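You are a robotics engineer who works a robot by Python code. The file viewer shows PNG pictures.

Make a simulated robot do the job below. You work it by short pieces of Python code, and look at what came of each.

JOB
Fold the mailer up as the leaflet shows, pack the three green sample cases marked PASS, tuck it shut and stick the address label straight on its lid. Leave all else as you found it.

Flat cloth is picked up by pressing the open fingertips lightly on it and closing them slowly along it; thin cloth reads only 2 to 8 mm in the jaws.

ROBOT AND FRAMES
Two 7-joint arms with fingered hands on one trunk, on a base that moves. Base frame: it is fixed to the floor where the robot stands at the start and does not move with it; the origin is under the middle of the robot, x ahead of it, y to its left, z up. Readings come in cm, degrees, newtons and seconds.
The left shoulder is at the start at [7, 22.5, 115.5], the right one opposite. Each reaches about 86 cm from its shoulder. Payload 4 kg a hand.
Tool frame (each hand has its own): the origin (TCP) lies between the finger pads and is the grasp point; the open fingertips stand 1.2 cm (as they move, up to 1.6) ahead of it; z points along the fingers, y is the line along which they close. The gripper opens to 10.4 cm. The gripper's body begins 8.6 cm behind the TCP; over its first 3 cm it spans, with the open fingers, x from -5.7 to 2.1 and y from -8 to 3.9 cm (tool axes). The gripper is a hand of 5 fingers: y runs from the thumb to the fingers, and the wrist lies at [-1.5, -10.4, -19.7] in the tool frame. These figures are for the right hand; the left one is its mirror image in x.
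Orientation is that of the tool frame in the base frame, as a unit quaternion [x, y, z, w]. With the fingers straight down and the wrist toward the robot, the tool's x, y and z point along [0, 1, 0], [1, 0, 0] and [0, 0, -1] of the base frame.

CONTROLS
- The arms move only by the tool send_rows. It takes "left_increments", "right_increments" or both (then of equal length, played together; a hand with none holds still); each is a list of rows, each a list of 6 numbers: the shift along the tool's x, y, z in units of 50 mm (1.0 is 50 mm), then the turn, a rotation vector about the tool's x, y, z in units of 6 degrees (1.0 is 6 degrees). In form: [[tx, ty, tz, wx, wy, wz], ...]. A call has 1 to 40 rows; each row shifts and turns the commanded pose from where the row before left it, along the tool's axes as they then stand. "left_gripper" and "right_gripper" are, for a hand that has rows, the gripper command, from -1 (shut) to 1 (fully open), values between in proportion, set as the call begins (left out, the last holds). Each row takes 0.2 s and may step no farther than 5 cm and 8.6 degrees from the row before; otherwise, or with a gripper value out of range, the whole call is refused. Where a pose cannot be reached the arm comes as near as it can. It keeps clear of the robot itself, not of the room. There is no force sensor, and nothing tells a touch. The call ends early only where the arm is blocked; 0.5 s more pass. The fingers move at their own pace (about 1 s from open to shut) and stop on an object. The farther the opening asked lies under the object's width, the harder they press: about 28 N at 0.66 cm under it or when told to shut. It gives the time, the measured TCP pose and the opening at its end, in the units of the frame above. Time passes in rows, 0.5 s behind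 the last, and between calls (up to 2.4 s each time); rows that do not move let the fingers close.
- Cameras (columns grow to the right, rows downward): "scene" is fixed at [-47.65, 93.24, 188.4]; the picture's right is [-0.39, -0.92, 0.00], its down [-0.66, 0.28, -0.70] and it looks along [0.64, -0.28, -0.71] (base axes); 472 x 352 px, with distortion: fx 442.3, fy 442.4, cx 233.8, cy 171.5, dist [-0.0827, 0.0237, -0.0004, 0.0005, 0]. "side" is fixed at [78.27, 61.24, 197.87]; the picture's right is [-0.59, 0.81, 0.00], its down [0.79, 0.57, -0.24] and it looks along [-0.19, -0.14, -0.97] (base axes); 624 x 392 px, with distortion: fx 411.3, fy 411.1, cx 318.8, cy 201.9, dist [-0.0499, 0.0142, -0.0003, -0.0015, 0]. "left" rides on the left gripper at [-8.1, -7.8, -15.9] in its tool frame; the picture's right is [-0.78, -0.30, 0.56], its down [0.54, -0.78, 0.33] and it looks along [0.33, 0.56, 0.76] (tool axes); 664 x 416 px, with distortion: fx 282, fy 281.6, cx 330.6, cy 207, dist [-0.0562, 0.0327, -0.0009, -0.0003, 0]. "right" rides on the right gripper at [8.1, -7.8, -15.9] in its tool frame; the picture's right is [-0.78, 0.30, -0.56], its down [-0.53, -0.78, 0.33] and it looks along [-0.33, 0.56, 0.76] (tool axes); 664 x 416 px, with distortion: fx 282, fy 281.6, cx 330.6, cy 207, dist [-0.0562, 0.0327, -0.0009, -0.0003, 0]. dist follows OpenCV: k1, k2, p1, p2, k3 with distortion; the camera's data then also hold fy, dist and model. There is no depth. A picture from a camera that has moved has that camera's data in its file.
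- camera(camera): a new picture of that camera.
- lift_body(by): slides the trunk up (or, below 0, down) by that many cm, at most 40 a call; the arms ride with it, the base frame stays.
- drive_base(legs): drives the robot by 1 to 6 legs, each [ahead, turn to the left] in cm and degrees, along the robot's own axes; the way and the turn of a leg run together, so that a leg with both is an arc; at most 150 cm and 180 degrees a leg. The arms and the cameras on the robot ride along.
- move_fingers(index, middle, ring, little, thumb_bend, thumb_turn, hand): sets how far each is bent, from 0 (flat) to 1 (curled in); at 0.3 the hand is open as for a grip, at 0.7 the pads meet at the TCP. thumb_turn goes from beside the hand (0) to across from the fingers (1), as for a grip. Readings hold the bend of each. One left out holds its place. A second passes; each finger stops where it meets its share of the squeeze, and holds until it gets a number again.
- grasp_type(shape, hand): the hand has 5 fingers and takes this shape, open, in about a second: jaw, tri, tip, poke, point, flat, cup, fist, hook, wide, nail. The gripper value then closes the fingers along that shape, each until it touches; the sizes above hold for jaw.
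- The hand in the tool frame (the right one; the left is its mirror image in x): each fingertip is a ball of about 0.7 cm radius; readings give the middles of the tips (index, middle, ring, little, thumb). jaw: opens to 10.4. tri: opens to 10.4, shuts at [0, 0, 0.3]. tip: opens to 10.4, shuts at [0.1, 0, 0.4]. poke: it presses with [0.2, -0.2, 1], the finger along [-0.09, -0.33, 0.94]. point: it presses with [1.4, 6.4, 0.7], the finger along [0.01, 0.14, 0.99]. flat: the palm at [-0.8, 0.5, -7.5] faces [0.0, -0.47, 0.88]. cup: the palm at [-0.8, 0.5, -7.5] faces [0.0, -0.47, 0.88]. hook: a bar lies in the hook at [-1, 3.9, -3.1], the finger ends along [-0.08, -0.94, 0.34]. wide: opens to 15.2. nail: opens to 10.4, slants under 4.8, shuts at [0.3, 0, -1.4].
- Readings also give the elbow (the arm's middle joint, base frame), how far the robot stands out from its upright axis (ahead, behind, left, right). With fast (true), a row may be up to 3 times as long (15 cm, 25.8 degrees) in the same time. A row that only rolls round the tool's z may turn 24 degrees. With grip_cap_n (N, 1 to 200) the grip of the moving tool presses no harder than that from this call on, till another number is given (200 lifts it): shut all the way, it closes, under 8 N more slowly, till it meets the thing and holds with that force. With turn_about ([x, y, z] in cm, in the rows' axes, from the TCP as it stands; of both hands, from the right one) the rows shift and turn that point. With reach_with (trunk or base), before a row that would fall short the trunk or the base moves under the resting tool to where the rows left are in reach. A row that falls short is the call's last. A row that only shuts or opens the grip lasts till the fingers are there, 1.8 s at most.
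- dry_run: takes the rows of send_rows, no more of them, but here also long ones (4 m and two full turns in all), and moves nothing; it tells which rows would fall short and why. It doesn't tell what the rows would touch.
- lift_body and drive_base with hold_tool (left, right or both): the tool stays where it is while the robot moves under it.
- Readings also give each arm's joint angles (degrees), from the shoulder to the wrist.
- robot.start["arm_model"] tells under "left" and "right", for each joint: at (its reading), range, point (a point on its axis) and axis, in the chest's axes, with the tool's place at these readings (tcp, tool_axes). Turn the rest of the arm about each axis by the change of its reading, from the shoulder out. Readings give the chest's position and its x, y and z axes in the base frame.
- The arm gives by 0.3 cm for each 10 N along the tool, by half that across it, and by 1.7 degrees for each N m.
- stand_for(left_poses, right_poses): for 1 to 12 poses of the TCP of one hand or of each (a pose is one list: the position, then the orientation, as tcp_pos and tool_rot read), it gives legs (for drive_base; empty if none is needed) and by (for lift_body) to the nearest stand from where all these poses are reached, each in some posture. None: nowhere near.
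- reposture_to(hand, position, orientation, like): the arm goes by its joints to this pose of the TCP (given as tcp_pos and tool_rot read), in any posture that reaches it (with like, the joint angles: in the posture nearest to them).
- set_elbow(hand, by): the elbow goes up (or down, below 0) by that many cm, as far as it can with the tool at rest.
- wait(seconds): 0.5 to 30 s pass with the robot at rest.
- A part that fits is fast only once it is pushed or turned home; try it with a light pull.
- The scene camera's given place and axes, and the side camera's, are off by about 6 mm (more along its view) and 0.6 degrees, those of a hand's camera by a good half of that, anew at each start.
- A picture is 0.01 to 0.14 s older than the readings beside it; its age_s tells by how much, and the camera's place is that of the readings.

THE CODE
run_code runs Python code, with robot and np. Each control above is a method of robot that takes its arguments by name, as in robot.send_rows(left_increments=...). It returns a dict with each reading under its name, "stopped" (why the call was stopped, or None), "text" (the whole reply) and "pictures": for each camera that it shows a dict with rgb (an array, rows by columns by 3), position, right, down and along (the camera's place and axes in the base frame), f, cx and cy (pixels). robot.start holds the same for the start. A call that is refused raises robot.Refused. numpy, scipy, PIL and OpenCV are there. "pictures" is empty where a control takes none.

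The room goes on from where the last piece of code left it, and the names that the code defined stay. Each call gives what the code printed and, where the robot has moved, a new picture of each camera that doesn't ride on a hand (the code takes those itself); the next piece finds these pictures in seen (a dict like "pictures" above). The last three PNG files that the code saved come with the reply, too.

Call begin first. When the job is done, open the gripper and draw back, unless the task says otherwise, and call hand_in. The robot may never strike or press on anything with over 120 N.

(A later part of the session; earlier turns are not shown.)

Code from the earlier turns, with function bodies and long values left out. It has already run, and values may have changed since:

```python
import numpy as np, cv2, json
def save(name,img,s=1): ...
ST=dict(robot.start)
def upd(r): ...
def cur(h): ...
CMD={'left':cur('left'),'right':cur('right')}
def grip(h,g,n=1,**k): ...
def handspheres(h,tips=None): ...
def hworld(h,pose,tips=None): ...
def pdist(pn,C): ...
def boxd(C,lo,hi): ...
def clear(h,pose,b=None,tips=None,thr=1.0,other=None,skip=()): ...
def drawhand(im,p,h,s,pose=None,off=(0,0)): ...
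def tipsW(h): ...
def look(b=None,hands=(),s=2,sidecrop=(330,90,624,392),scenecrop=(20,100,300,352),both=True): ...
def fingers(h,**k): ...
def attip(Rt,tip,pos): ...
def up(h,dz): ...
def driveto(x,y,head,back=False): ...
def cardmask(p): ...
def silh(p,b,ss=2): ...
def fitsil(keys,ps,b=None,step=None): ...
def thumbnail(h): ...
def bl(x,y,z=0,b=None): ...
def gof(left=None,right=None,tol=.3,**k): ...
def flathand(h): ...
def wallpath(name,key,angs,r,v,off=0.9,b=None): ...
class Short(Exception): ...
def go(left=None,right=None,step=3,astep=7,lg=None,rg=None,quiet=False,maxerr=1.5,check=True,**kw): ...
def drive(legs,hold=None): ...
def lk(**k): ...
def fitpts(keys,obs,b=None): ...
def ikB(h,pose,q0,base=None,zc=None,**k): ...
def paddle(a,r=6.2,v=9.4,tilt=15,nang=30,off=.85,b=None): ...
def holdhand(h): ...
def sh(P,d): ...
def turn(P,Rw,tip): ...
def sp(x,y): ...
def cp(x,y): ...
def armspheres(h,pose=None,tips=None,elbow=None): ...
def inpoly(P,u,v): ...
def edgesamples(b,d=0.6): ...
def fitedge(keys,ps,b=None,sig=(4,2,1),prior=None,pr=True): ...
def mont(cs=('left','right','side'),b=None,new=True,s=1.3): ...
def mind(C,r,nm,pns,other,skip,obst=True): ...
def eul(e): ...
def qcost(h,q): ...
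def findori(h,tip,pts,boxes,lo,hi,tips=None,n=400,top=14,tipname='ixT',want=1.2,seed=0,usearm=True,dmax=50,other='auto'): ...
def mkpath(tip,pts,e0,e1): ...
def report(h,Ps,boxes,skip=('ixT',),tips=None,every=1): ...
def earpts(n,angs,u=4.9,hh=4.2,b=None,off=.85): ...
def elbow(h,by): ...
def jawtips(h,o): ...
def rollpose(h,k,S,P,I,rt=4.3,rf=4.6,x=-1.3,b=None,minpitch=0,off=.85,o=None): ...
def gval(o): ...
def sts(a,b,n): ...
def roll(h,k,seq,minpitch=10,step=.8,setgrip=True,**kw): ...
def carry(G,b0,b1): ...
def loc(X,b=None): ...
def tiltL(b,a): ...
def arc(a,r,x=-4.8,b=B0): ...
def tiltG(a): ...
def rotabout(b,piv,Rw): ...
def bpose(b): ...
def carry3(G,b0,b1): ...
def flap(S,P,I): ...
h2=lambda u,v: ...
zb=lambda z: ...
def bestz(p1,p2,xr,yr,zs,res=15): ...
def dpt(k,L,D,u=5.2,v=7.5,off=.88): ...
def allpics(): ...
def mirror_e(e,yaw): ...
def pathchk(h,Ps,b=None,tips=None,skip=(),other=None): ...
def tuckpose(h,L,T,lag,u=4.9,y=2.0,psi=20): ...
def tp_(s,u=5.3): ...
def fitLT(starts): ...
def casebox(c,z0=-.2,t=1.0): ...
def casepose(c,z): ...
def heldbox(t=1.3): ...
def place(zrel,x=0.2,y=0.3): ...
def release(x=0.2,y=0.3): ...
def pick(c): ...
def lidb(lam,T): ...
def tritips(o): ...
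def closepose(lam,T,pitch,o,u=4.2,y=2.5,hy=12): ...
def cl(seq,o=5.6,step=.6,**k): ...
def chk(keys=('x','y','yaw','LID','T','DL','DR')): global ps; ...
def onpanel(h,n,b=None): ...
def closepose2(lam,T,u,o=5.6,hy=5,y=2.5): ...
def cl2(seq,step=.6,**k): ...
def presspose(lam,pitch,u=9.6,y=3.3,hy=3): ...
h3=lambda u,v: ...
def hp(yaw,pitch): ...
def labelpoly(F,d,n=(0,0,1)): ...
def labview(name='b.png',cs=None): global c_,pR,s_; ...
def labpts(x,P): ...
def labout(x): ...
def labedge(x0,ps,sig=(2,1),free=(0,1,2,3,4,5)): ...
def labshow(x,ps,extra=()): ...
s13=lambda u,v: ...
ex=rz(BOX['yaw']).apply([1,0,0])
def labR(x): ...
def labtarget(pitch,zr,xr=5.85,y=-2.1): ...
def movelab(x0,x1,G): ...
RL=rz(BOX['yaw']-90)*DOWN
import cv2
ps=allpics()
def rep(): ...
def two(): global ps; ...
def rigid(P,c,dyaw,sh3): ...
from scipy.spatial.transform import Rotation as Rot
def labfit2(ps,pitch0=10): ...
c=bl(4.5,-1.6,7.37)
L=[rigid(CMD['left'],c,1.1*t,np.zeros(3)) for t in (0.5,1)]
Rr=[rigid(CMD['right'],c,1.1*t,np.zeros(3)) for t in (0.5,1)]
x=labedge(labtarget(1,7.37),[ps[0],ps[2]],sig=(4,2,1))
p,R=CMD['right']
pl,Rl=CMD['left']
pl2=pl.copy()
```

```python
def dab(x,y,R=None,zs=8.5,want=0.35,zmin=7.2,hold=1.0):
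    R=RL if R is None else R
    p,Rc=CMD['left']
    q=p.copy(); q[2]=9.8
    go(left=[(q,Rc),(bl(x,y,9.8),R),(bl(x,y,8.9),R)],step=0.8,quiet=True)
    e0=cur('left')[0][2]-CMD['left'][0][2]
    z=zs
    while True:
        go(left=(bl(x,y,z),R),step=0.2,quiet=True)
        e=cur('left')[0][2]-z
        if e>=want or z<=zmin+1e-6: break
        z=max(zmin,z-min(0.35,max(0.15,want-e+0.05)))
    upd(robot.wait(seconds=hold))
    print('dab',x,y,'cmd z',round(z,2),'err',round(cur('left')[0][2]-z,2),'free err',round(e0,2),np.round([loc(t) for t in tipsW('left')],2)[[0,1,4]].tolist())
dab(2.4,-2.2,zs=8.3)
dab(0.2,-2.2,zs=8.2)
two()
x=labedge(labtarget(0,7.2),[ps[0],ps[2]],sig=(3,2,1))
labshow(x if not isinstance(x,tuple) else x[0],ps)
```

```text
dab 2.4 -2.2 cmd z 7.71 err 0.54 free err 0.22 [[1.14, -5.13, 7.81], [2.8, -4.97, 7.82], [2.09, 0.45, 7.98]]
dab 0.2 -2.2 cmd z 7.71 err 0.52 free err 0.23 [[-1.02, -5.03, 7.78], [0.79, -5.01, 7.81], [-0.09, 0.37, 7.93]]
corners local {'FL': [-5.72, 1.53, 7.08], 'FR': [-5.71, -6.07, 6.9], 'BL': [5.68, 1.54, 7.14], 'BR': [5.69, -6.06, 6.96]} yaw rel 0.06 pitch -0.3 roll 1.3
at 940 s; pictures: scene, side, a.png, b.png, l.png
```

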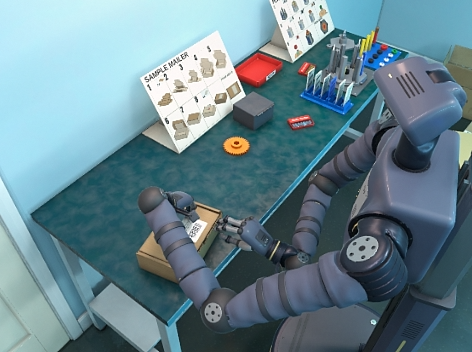

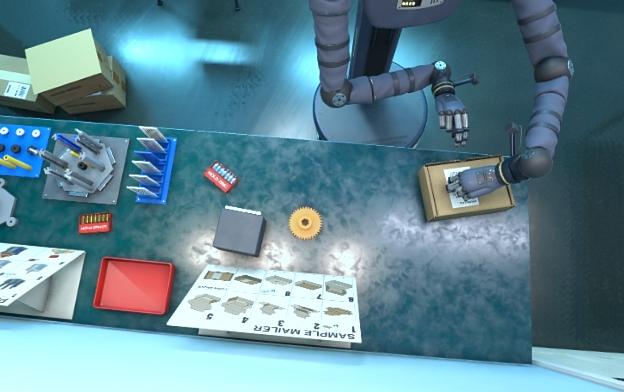

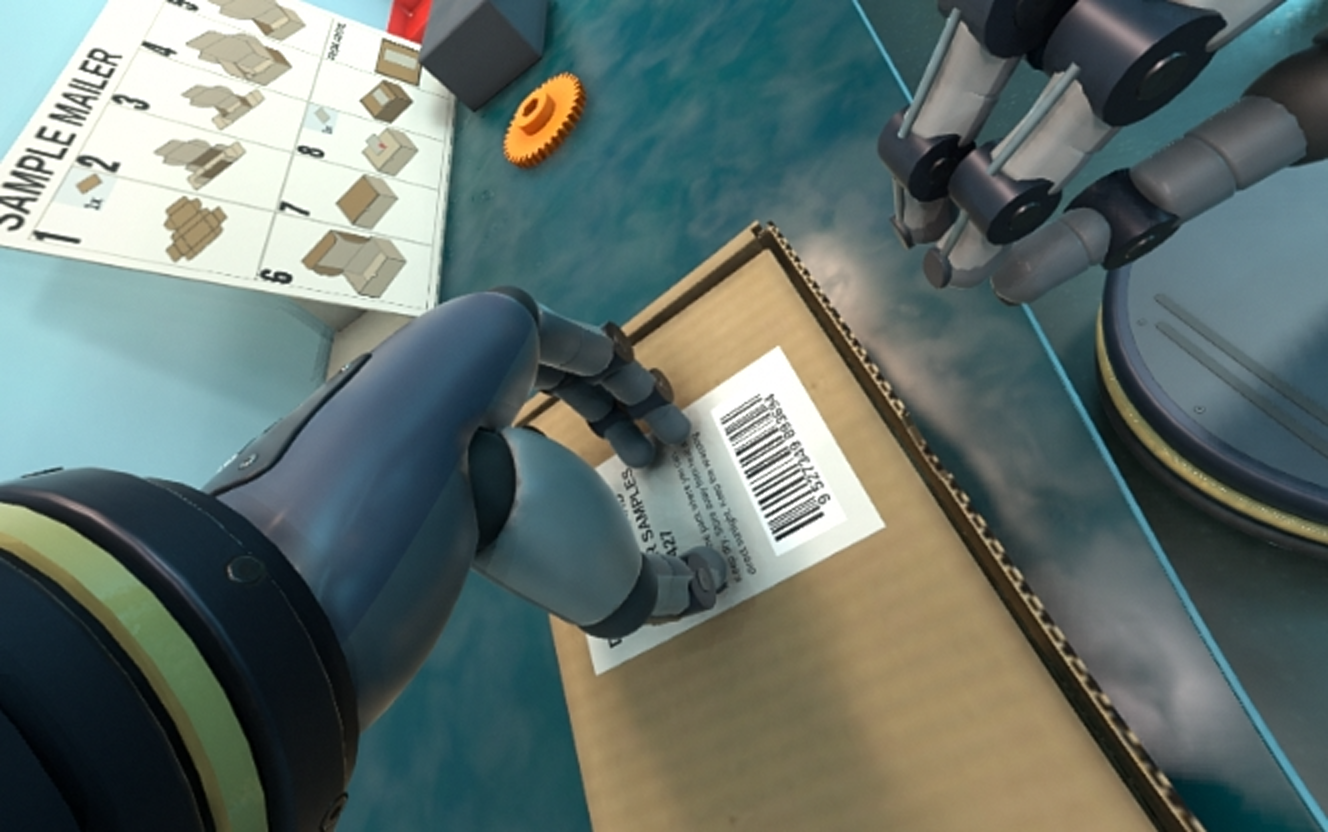

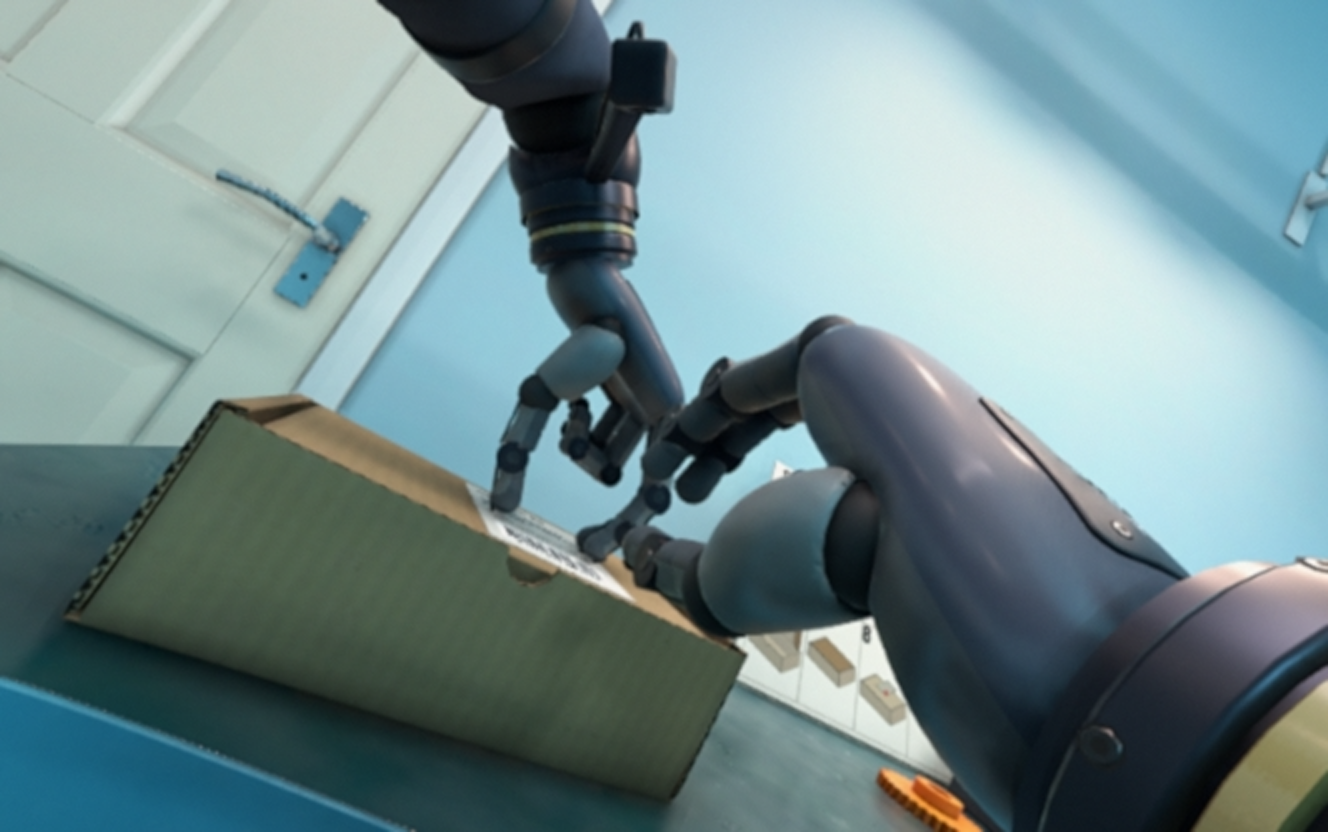

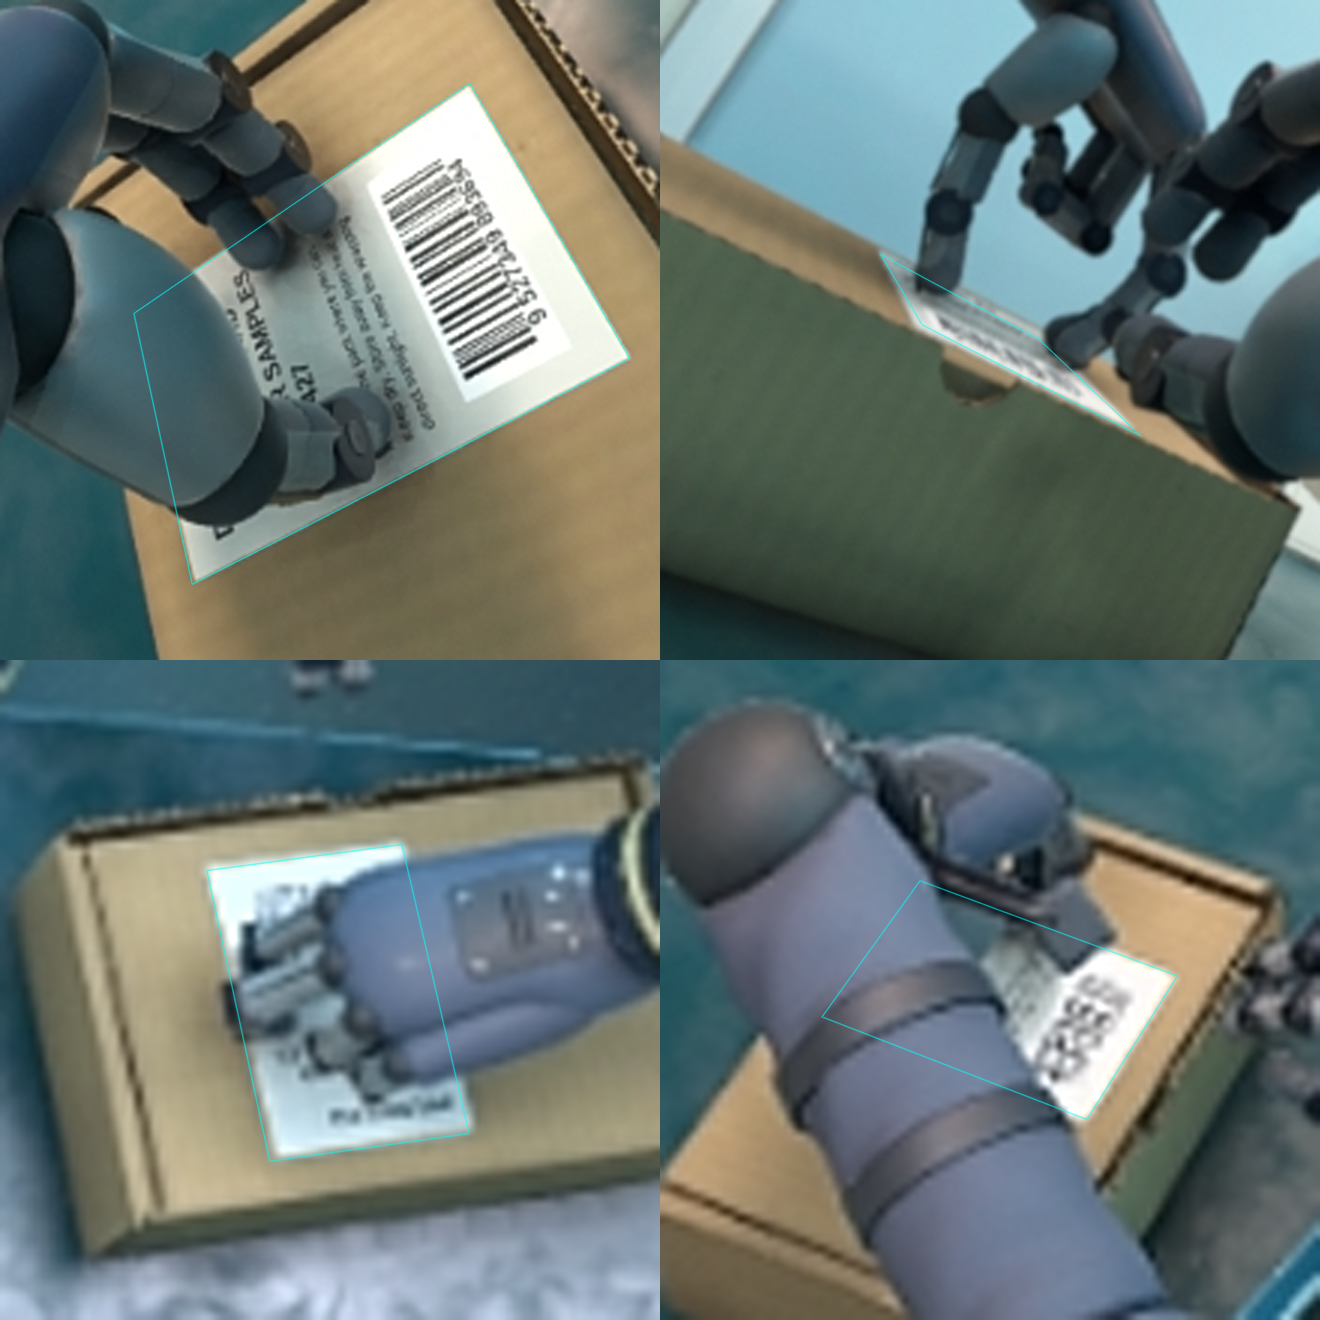

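```python
RT=Rot.from_rotvec(ex*np.radians(-1.5))*RL
for xx in (-1.9,-4.0):
    dab(xx,-2.2,R=RT,zs=7.9,want=0.7,zmin=7.2)
two()
x=labedge(labtarget(0,7.1),[ps[0],ps[2]],sig=(3,2,1))
labshow(x if not isinstance(x,tuple) else x[0],ps)
```

```text
dab -1.9 -2.2 cmd z 7.37 err 0.74 free err 0.24 [[-3.07, -4.86, 7.71], [-1.25, -4.85, 7.74], [-2.17, 0.7, 7.76]]
dab -4.0 -2.2 cmd z 7.29 err 0.76 free err 0.13 [[-5.26, -5.0, 7.64], [-3.44, -4.98, 7.68], [-4.35, 0.56, 7.71]]
corners local {'FL': [-5.9, 1.52, 6.93], 'FR': [-5.84, -6.07, 6.87], 'BL': [5.5, 1.61, 7.19], 'BR': [5.56, -5.99, 7.13]} yaw rel 0.42 pitch -1.3 roll 0.5
at 952 s; pictures: scene, side, a.png, b.png, l.png
```

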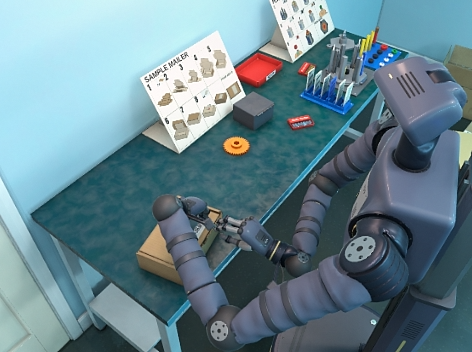

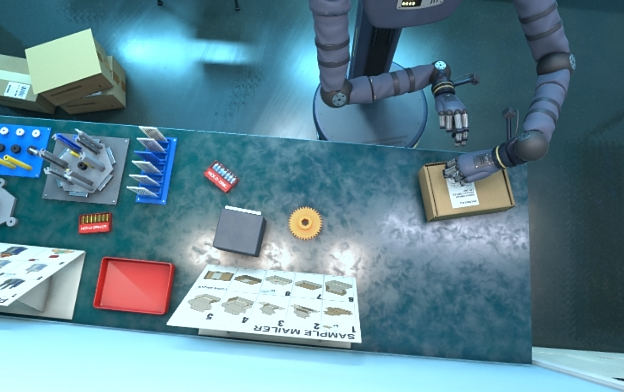

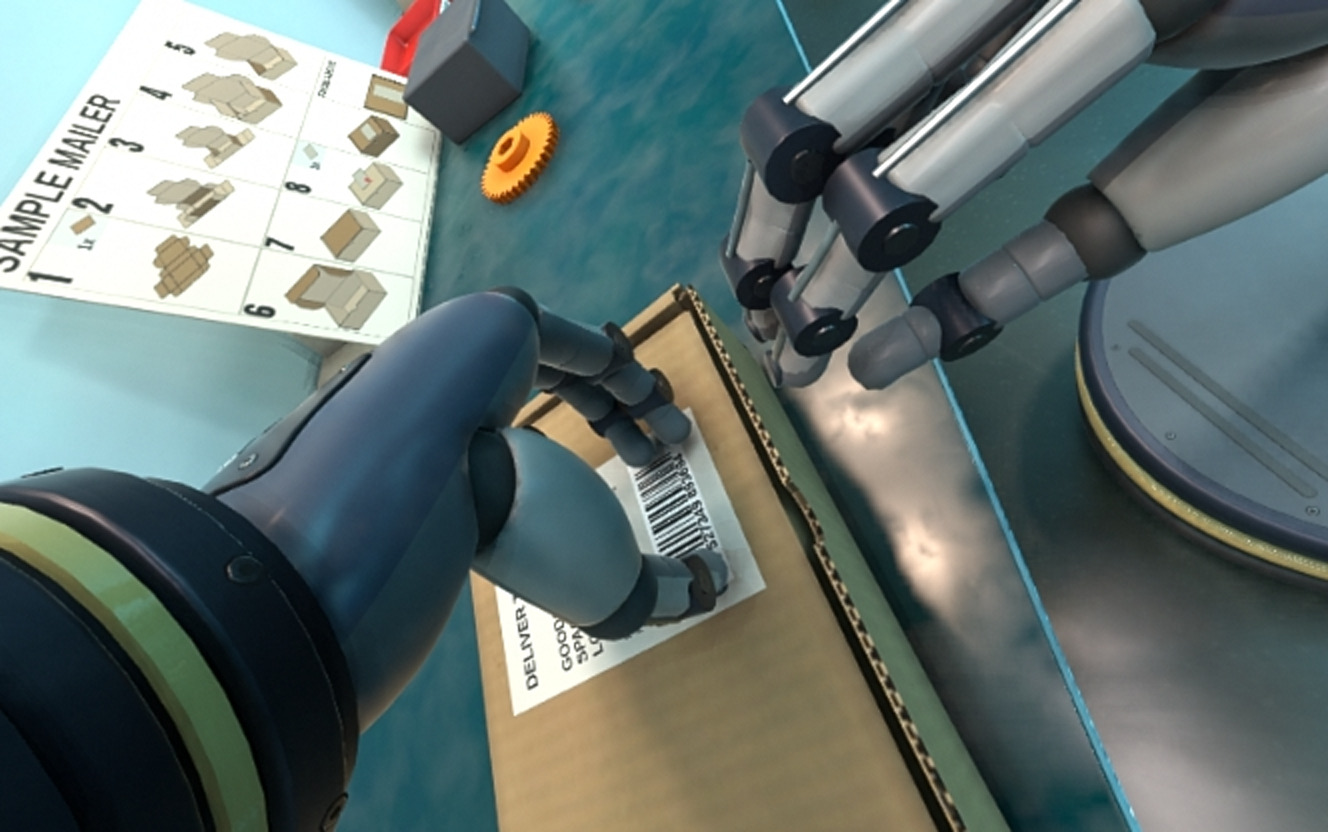

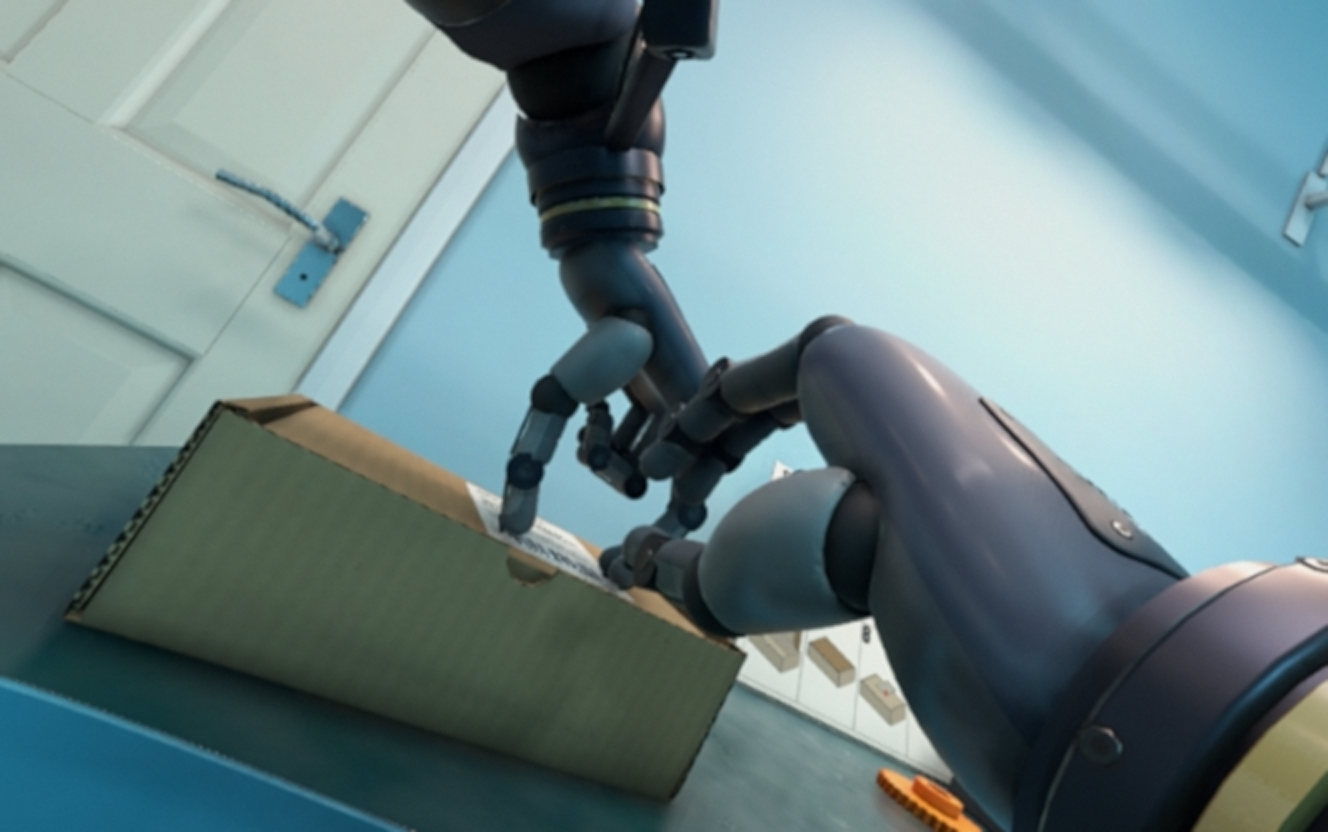

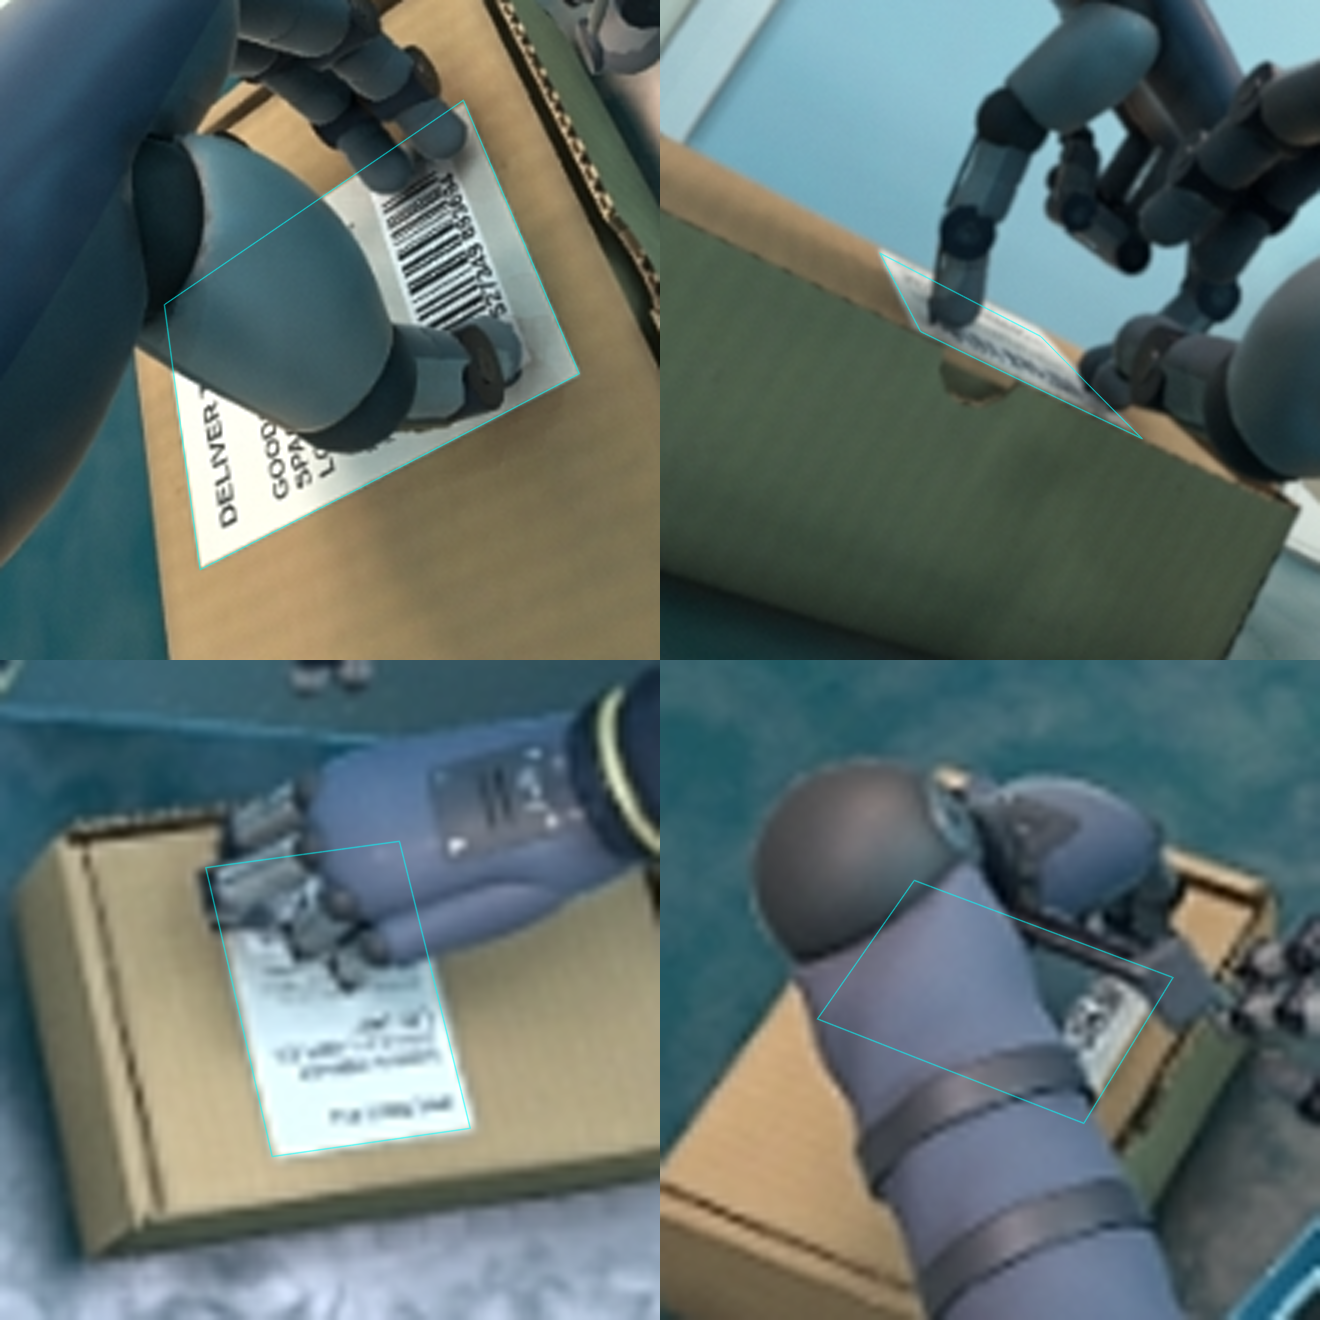

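```python
side0=ps[2]; right0=ps[1]
p,Rc=CMD['left']; q=p.copy(); q[2]=10
go(left=(q,Rc),step=0.8,quiet=True)
grip('left',gval(1.0),n=3)
print(ST['left_opening'],ST['left_fingertips'])
for xx in (-3.8,-1.3,1.3,4.0):
    dab(xx,-2.2,R=RT,zs=8.0 if xx<0 else 8.2,want=0.7,zmin=7.25)
p,Rc=CMD['left']; q=p.copy(); q[2]=12
go(left=[(q,Rc),(bl(8,-2.2,14),RL)],step=1.5,quiet=True)
two()
x=labedge(labtarget(0,7.3),[ps[0],ps[2]],sig=(3,2,1))
labshow(x if not isinstance(x,tuple) else x[0],ps)
```

```text
0.78 [[-0.92, 1.23, 0.44], [0.9, 1.23, 0.36], [2.52, -0.62, -5.48], [3.71, -0.81, -6.21], [-0.03, -1.36, 0.36]]
dab -3.8 -2.2 cmd z 7.39 err 0.72 free err 0.22 [[-4.88, -3.56, 7.69], [-3.06, -3.57, 7.78], [-3.98, -0.97, 7.72]]
dab -1.3 -2.2 cmd z 7.47 err 0.67 free err 0.19 [[-2.5, -3.53, 7.82], [-0.7, -3.62, 7.82], [-1.56, -0.94, 7.97]]
dab 1.3 -2.2 cmd z 7.35 err 0.87 free err 0.33 [[0.08, -3.58, 7.84], [1.94, -3.63, 7.9], [1.04, -1.12, 7.86]]
dab 4.0 -2.2 cmd z 7.66 err 0.69 free err 0.19 [[2.61, -3.65, 7.97], [4.47, -3.69, 8.03], [3.58, -1.2, 7.98]]
corners local {'FL': [-5.54, 1.56, 6.87], 'FR': [-5.54, -6.04, 6.78], 'BL': [5.86, 1.57, 6.92], 'BR': [5.86, -6.03, 6.84]} yaw rel 0.04 pitch -0.3 roll 0.7
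at 979 s; pictures: scene, side, a.png, b.png, l.png
```

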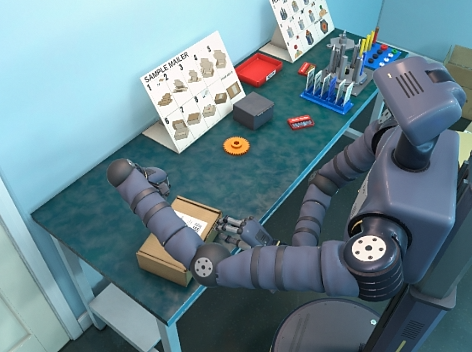

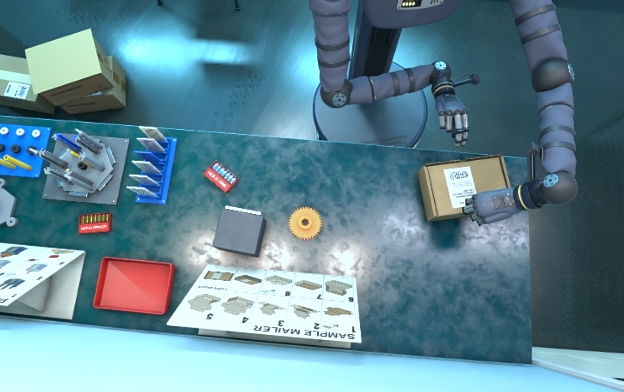

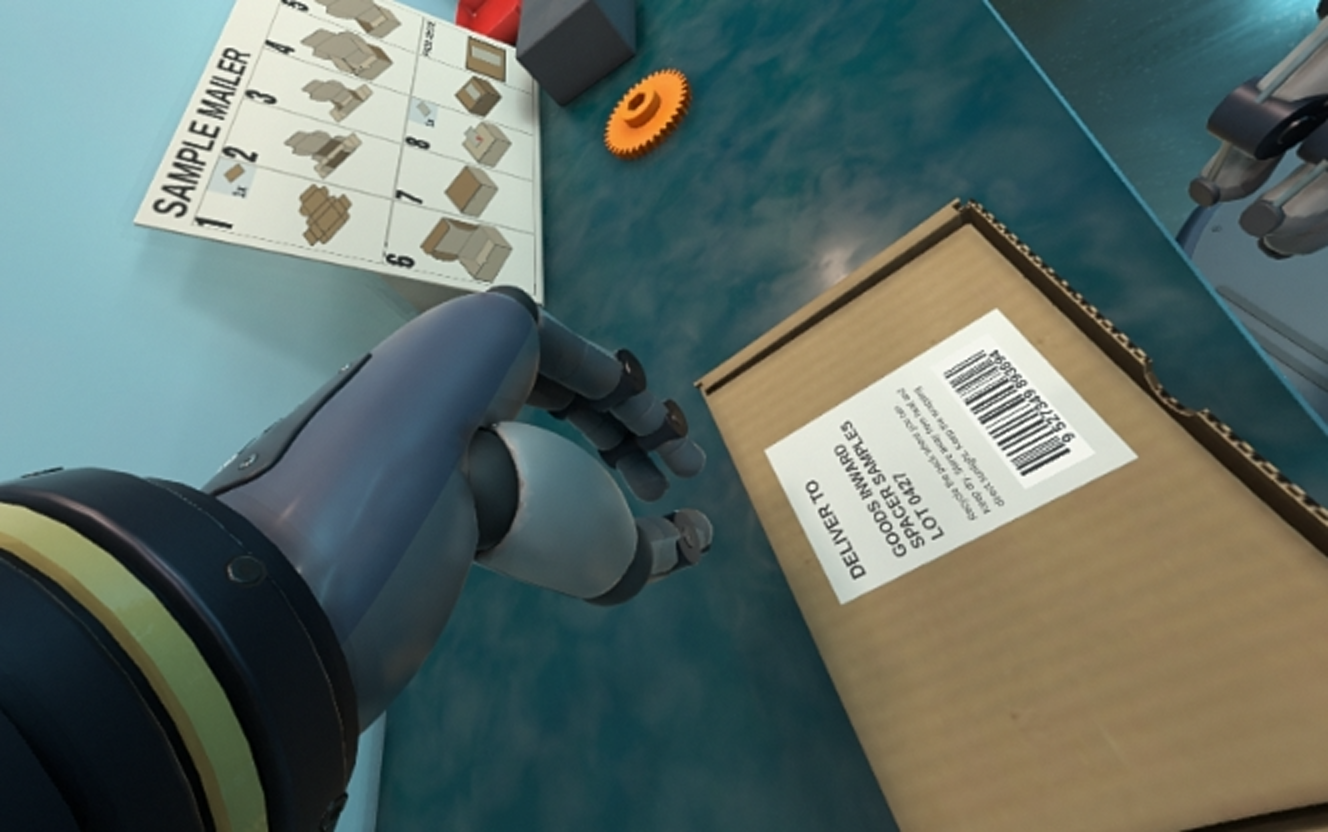

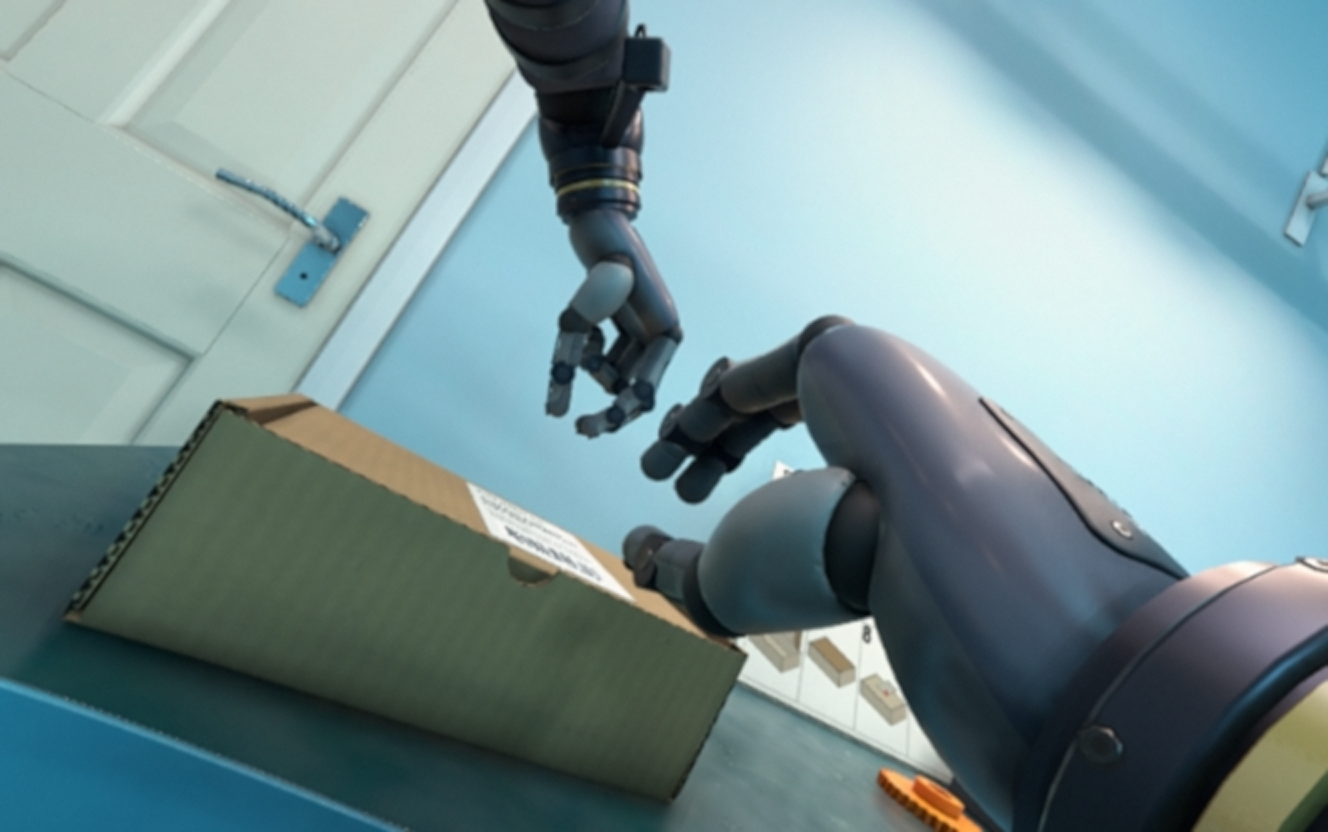

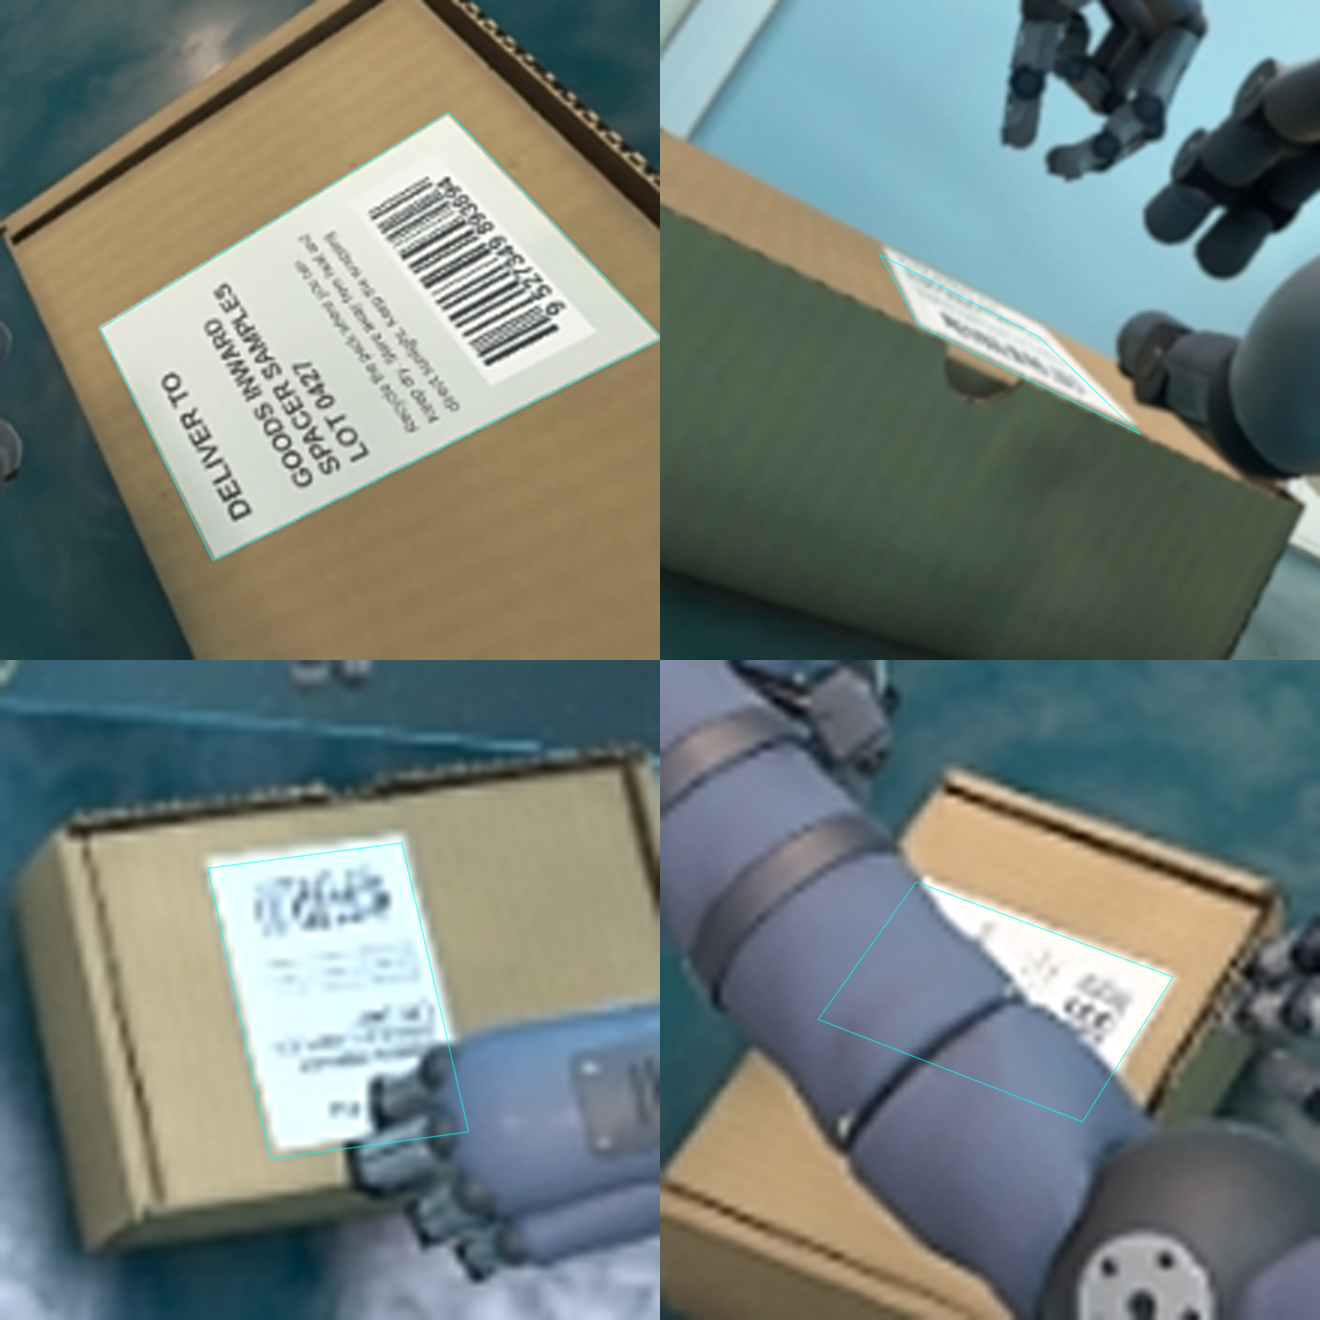

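```python
ref=ps
PV=CMD['left']
go(left=[(bl(0,-2.2,11),RT),(bl(0,-2.2,8.9),RT)],step=1.5,quiet=True)
go(left=(bl(0,-2.2,7.85),RT),step=0.2)
go(left=(bl(1.0,-2.2,7.88),RT),step=0.2)
go(left=[(bl(1.0,-2.2,12),RT),PV],step=1.2,quiet=True)
ps=allpics()
def pair(a,b,box,f):
    x0,y0,x1,y1=box
    A=cv2.resize(a[y0:y1,x0:x1],None,fx=f,fy=f,interpolation=cv2.INTER_CUBIC)
    B=cv2.resize(b[y0:y1,x0:x1],None,fx=f,fy=f,interpolation=cv2.INTER_CUBIC)
    ga=cv2.cvtColor(A,cv2.COLOR_RGB2GRAY); gb=cv2.cvtColor(B,cv2.COLOR_RGB2GRAY)
    return np.dstack([ga,gb,gb])
save('a.png',pair(ref[0]['rgb'],ps[0]['rgb'],(330,80,664,416),3.5))
save('b.png',pair(ref[2]['rgb'],ps[2]['rgb'],(405,140,530,235),9))
x=labedge(labtarget(0,7.0),[ps[0],ps[2]],sig=(3,2,1))
labshow(x if not isinstance(x,tuple) else x[0],ps)
```

```text
left pos [-6.08  2.96  8.24] err [-0.28 -0.46  0.39] aerr 0.1 open 0.9 q [54, 22, -47, 76, 82, -83, -54] elb [-36.  24.  21.]
left pos [-5.1   3.22  8.24] err [-0.27 -0.41  0.36] aerr 0.1 open 0.88 q [56, 21, -47, 74, 82, -83, -55] elb [-35.  23.  21.]
corners local {'FL': [-5.71, 1.48, 6.89], 'FR': [-5.67, -6.12, 6.84], 'BL': [5.68, 1.54, 7.18], 'BR': [5.73, -6.06, 7.14]} yaw rel 0.32 pitch -1.5 roll 0.3
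at 987 s; pictures: scene, side, a.png, b.png, l.png
```

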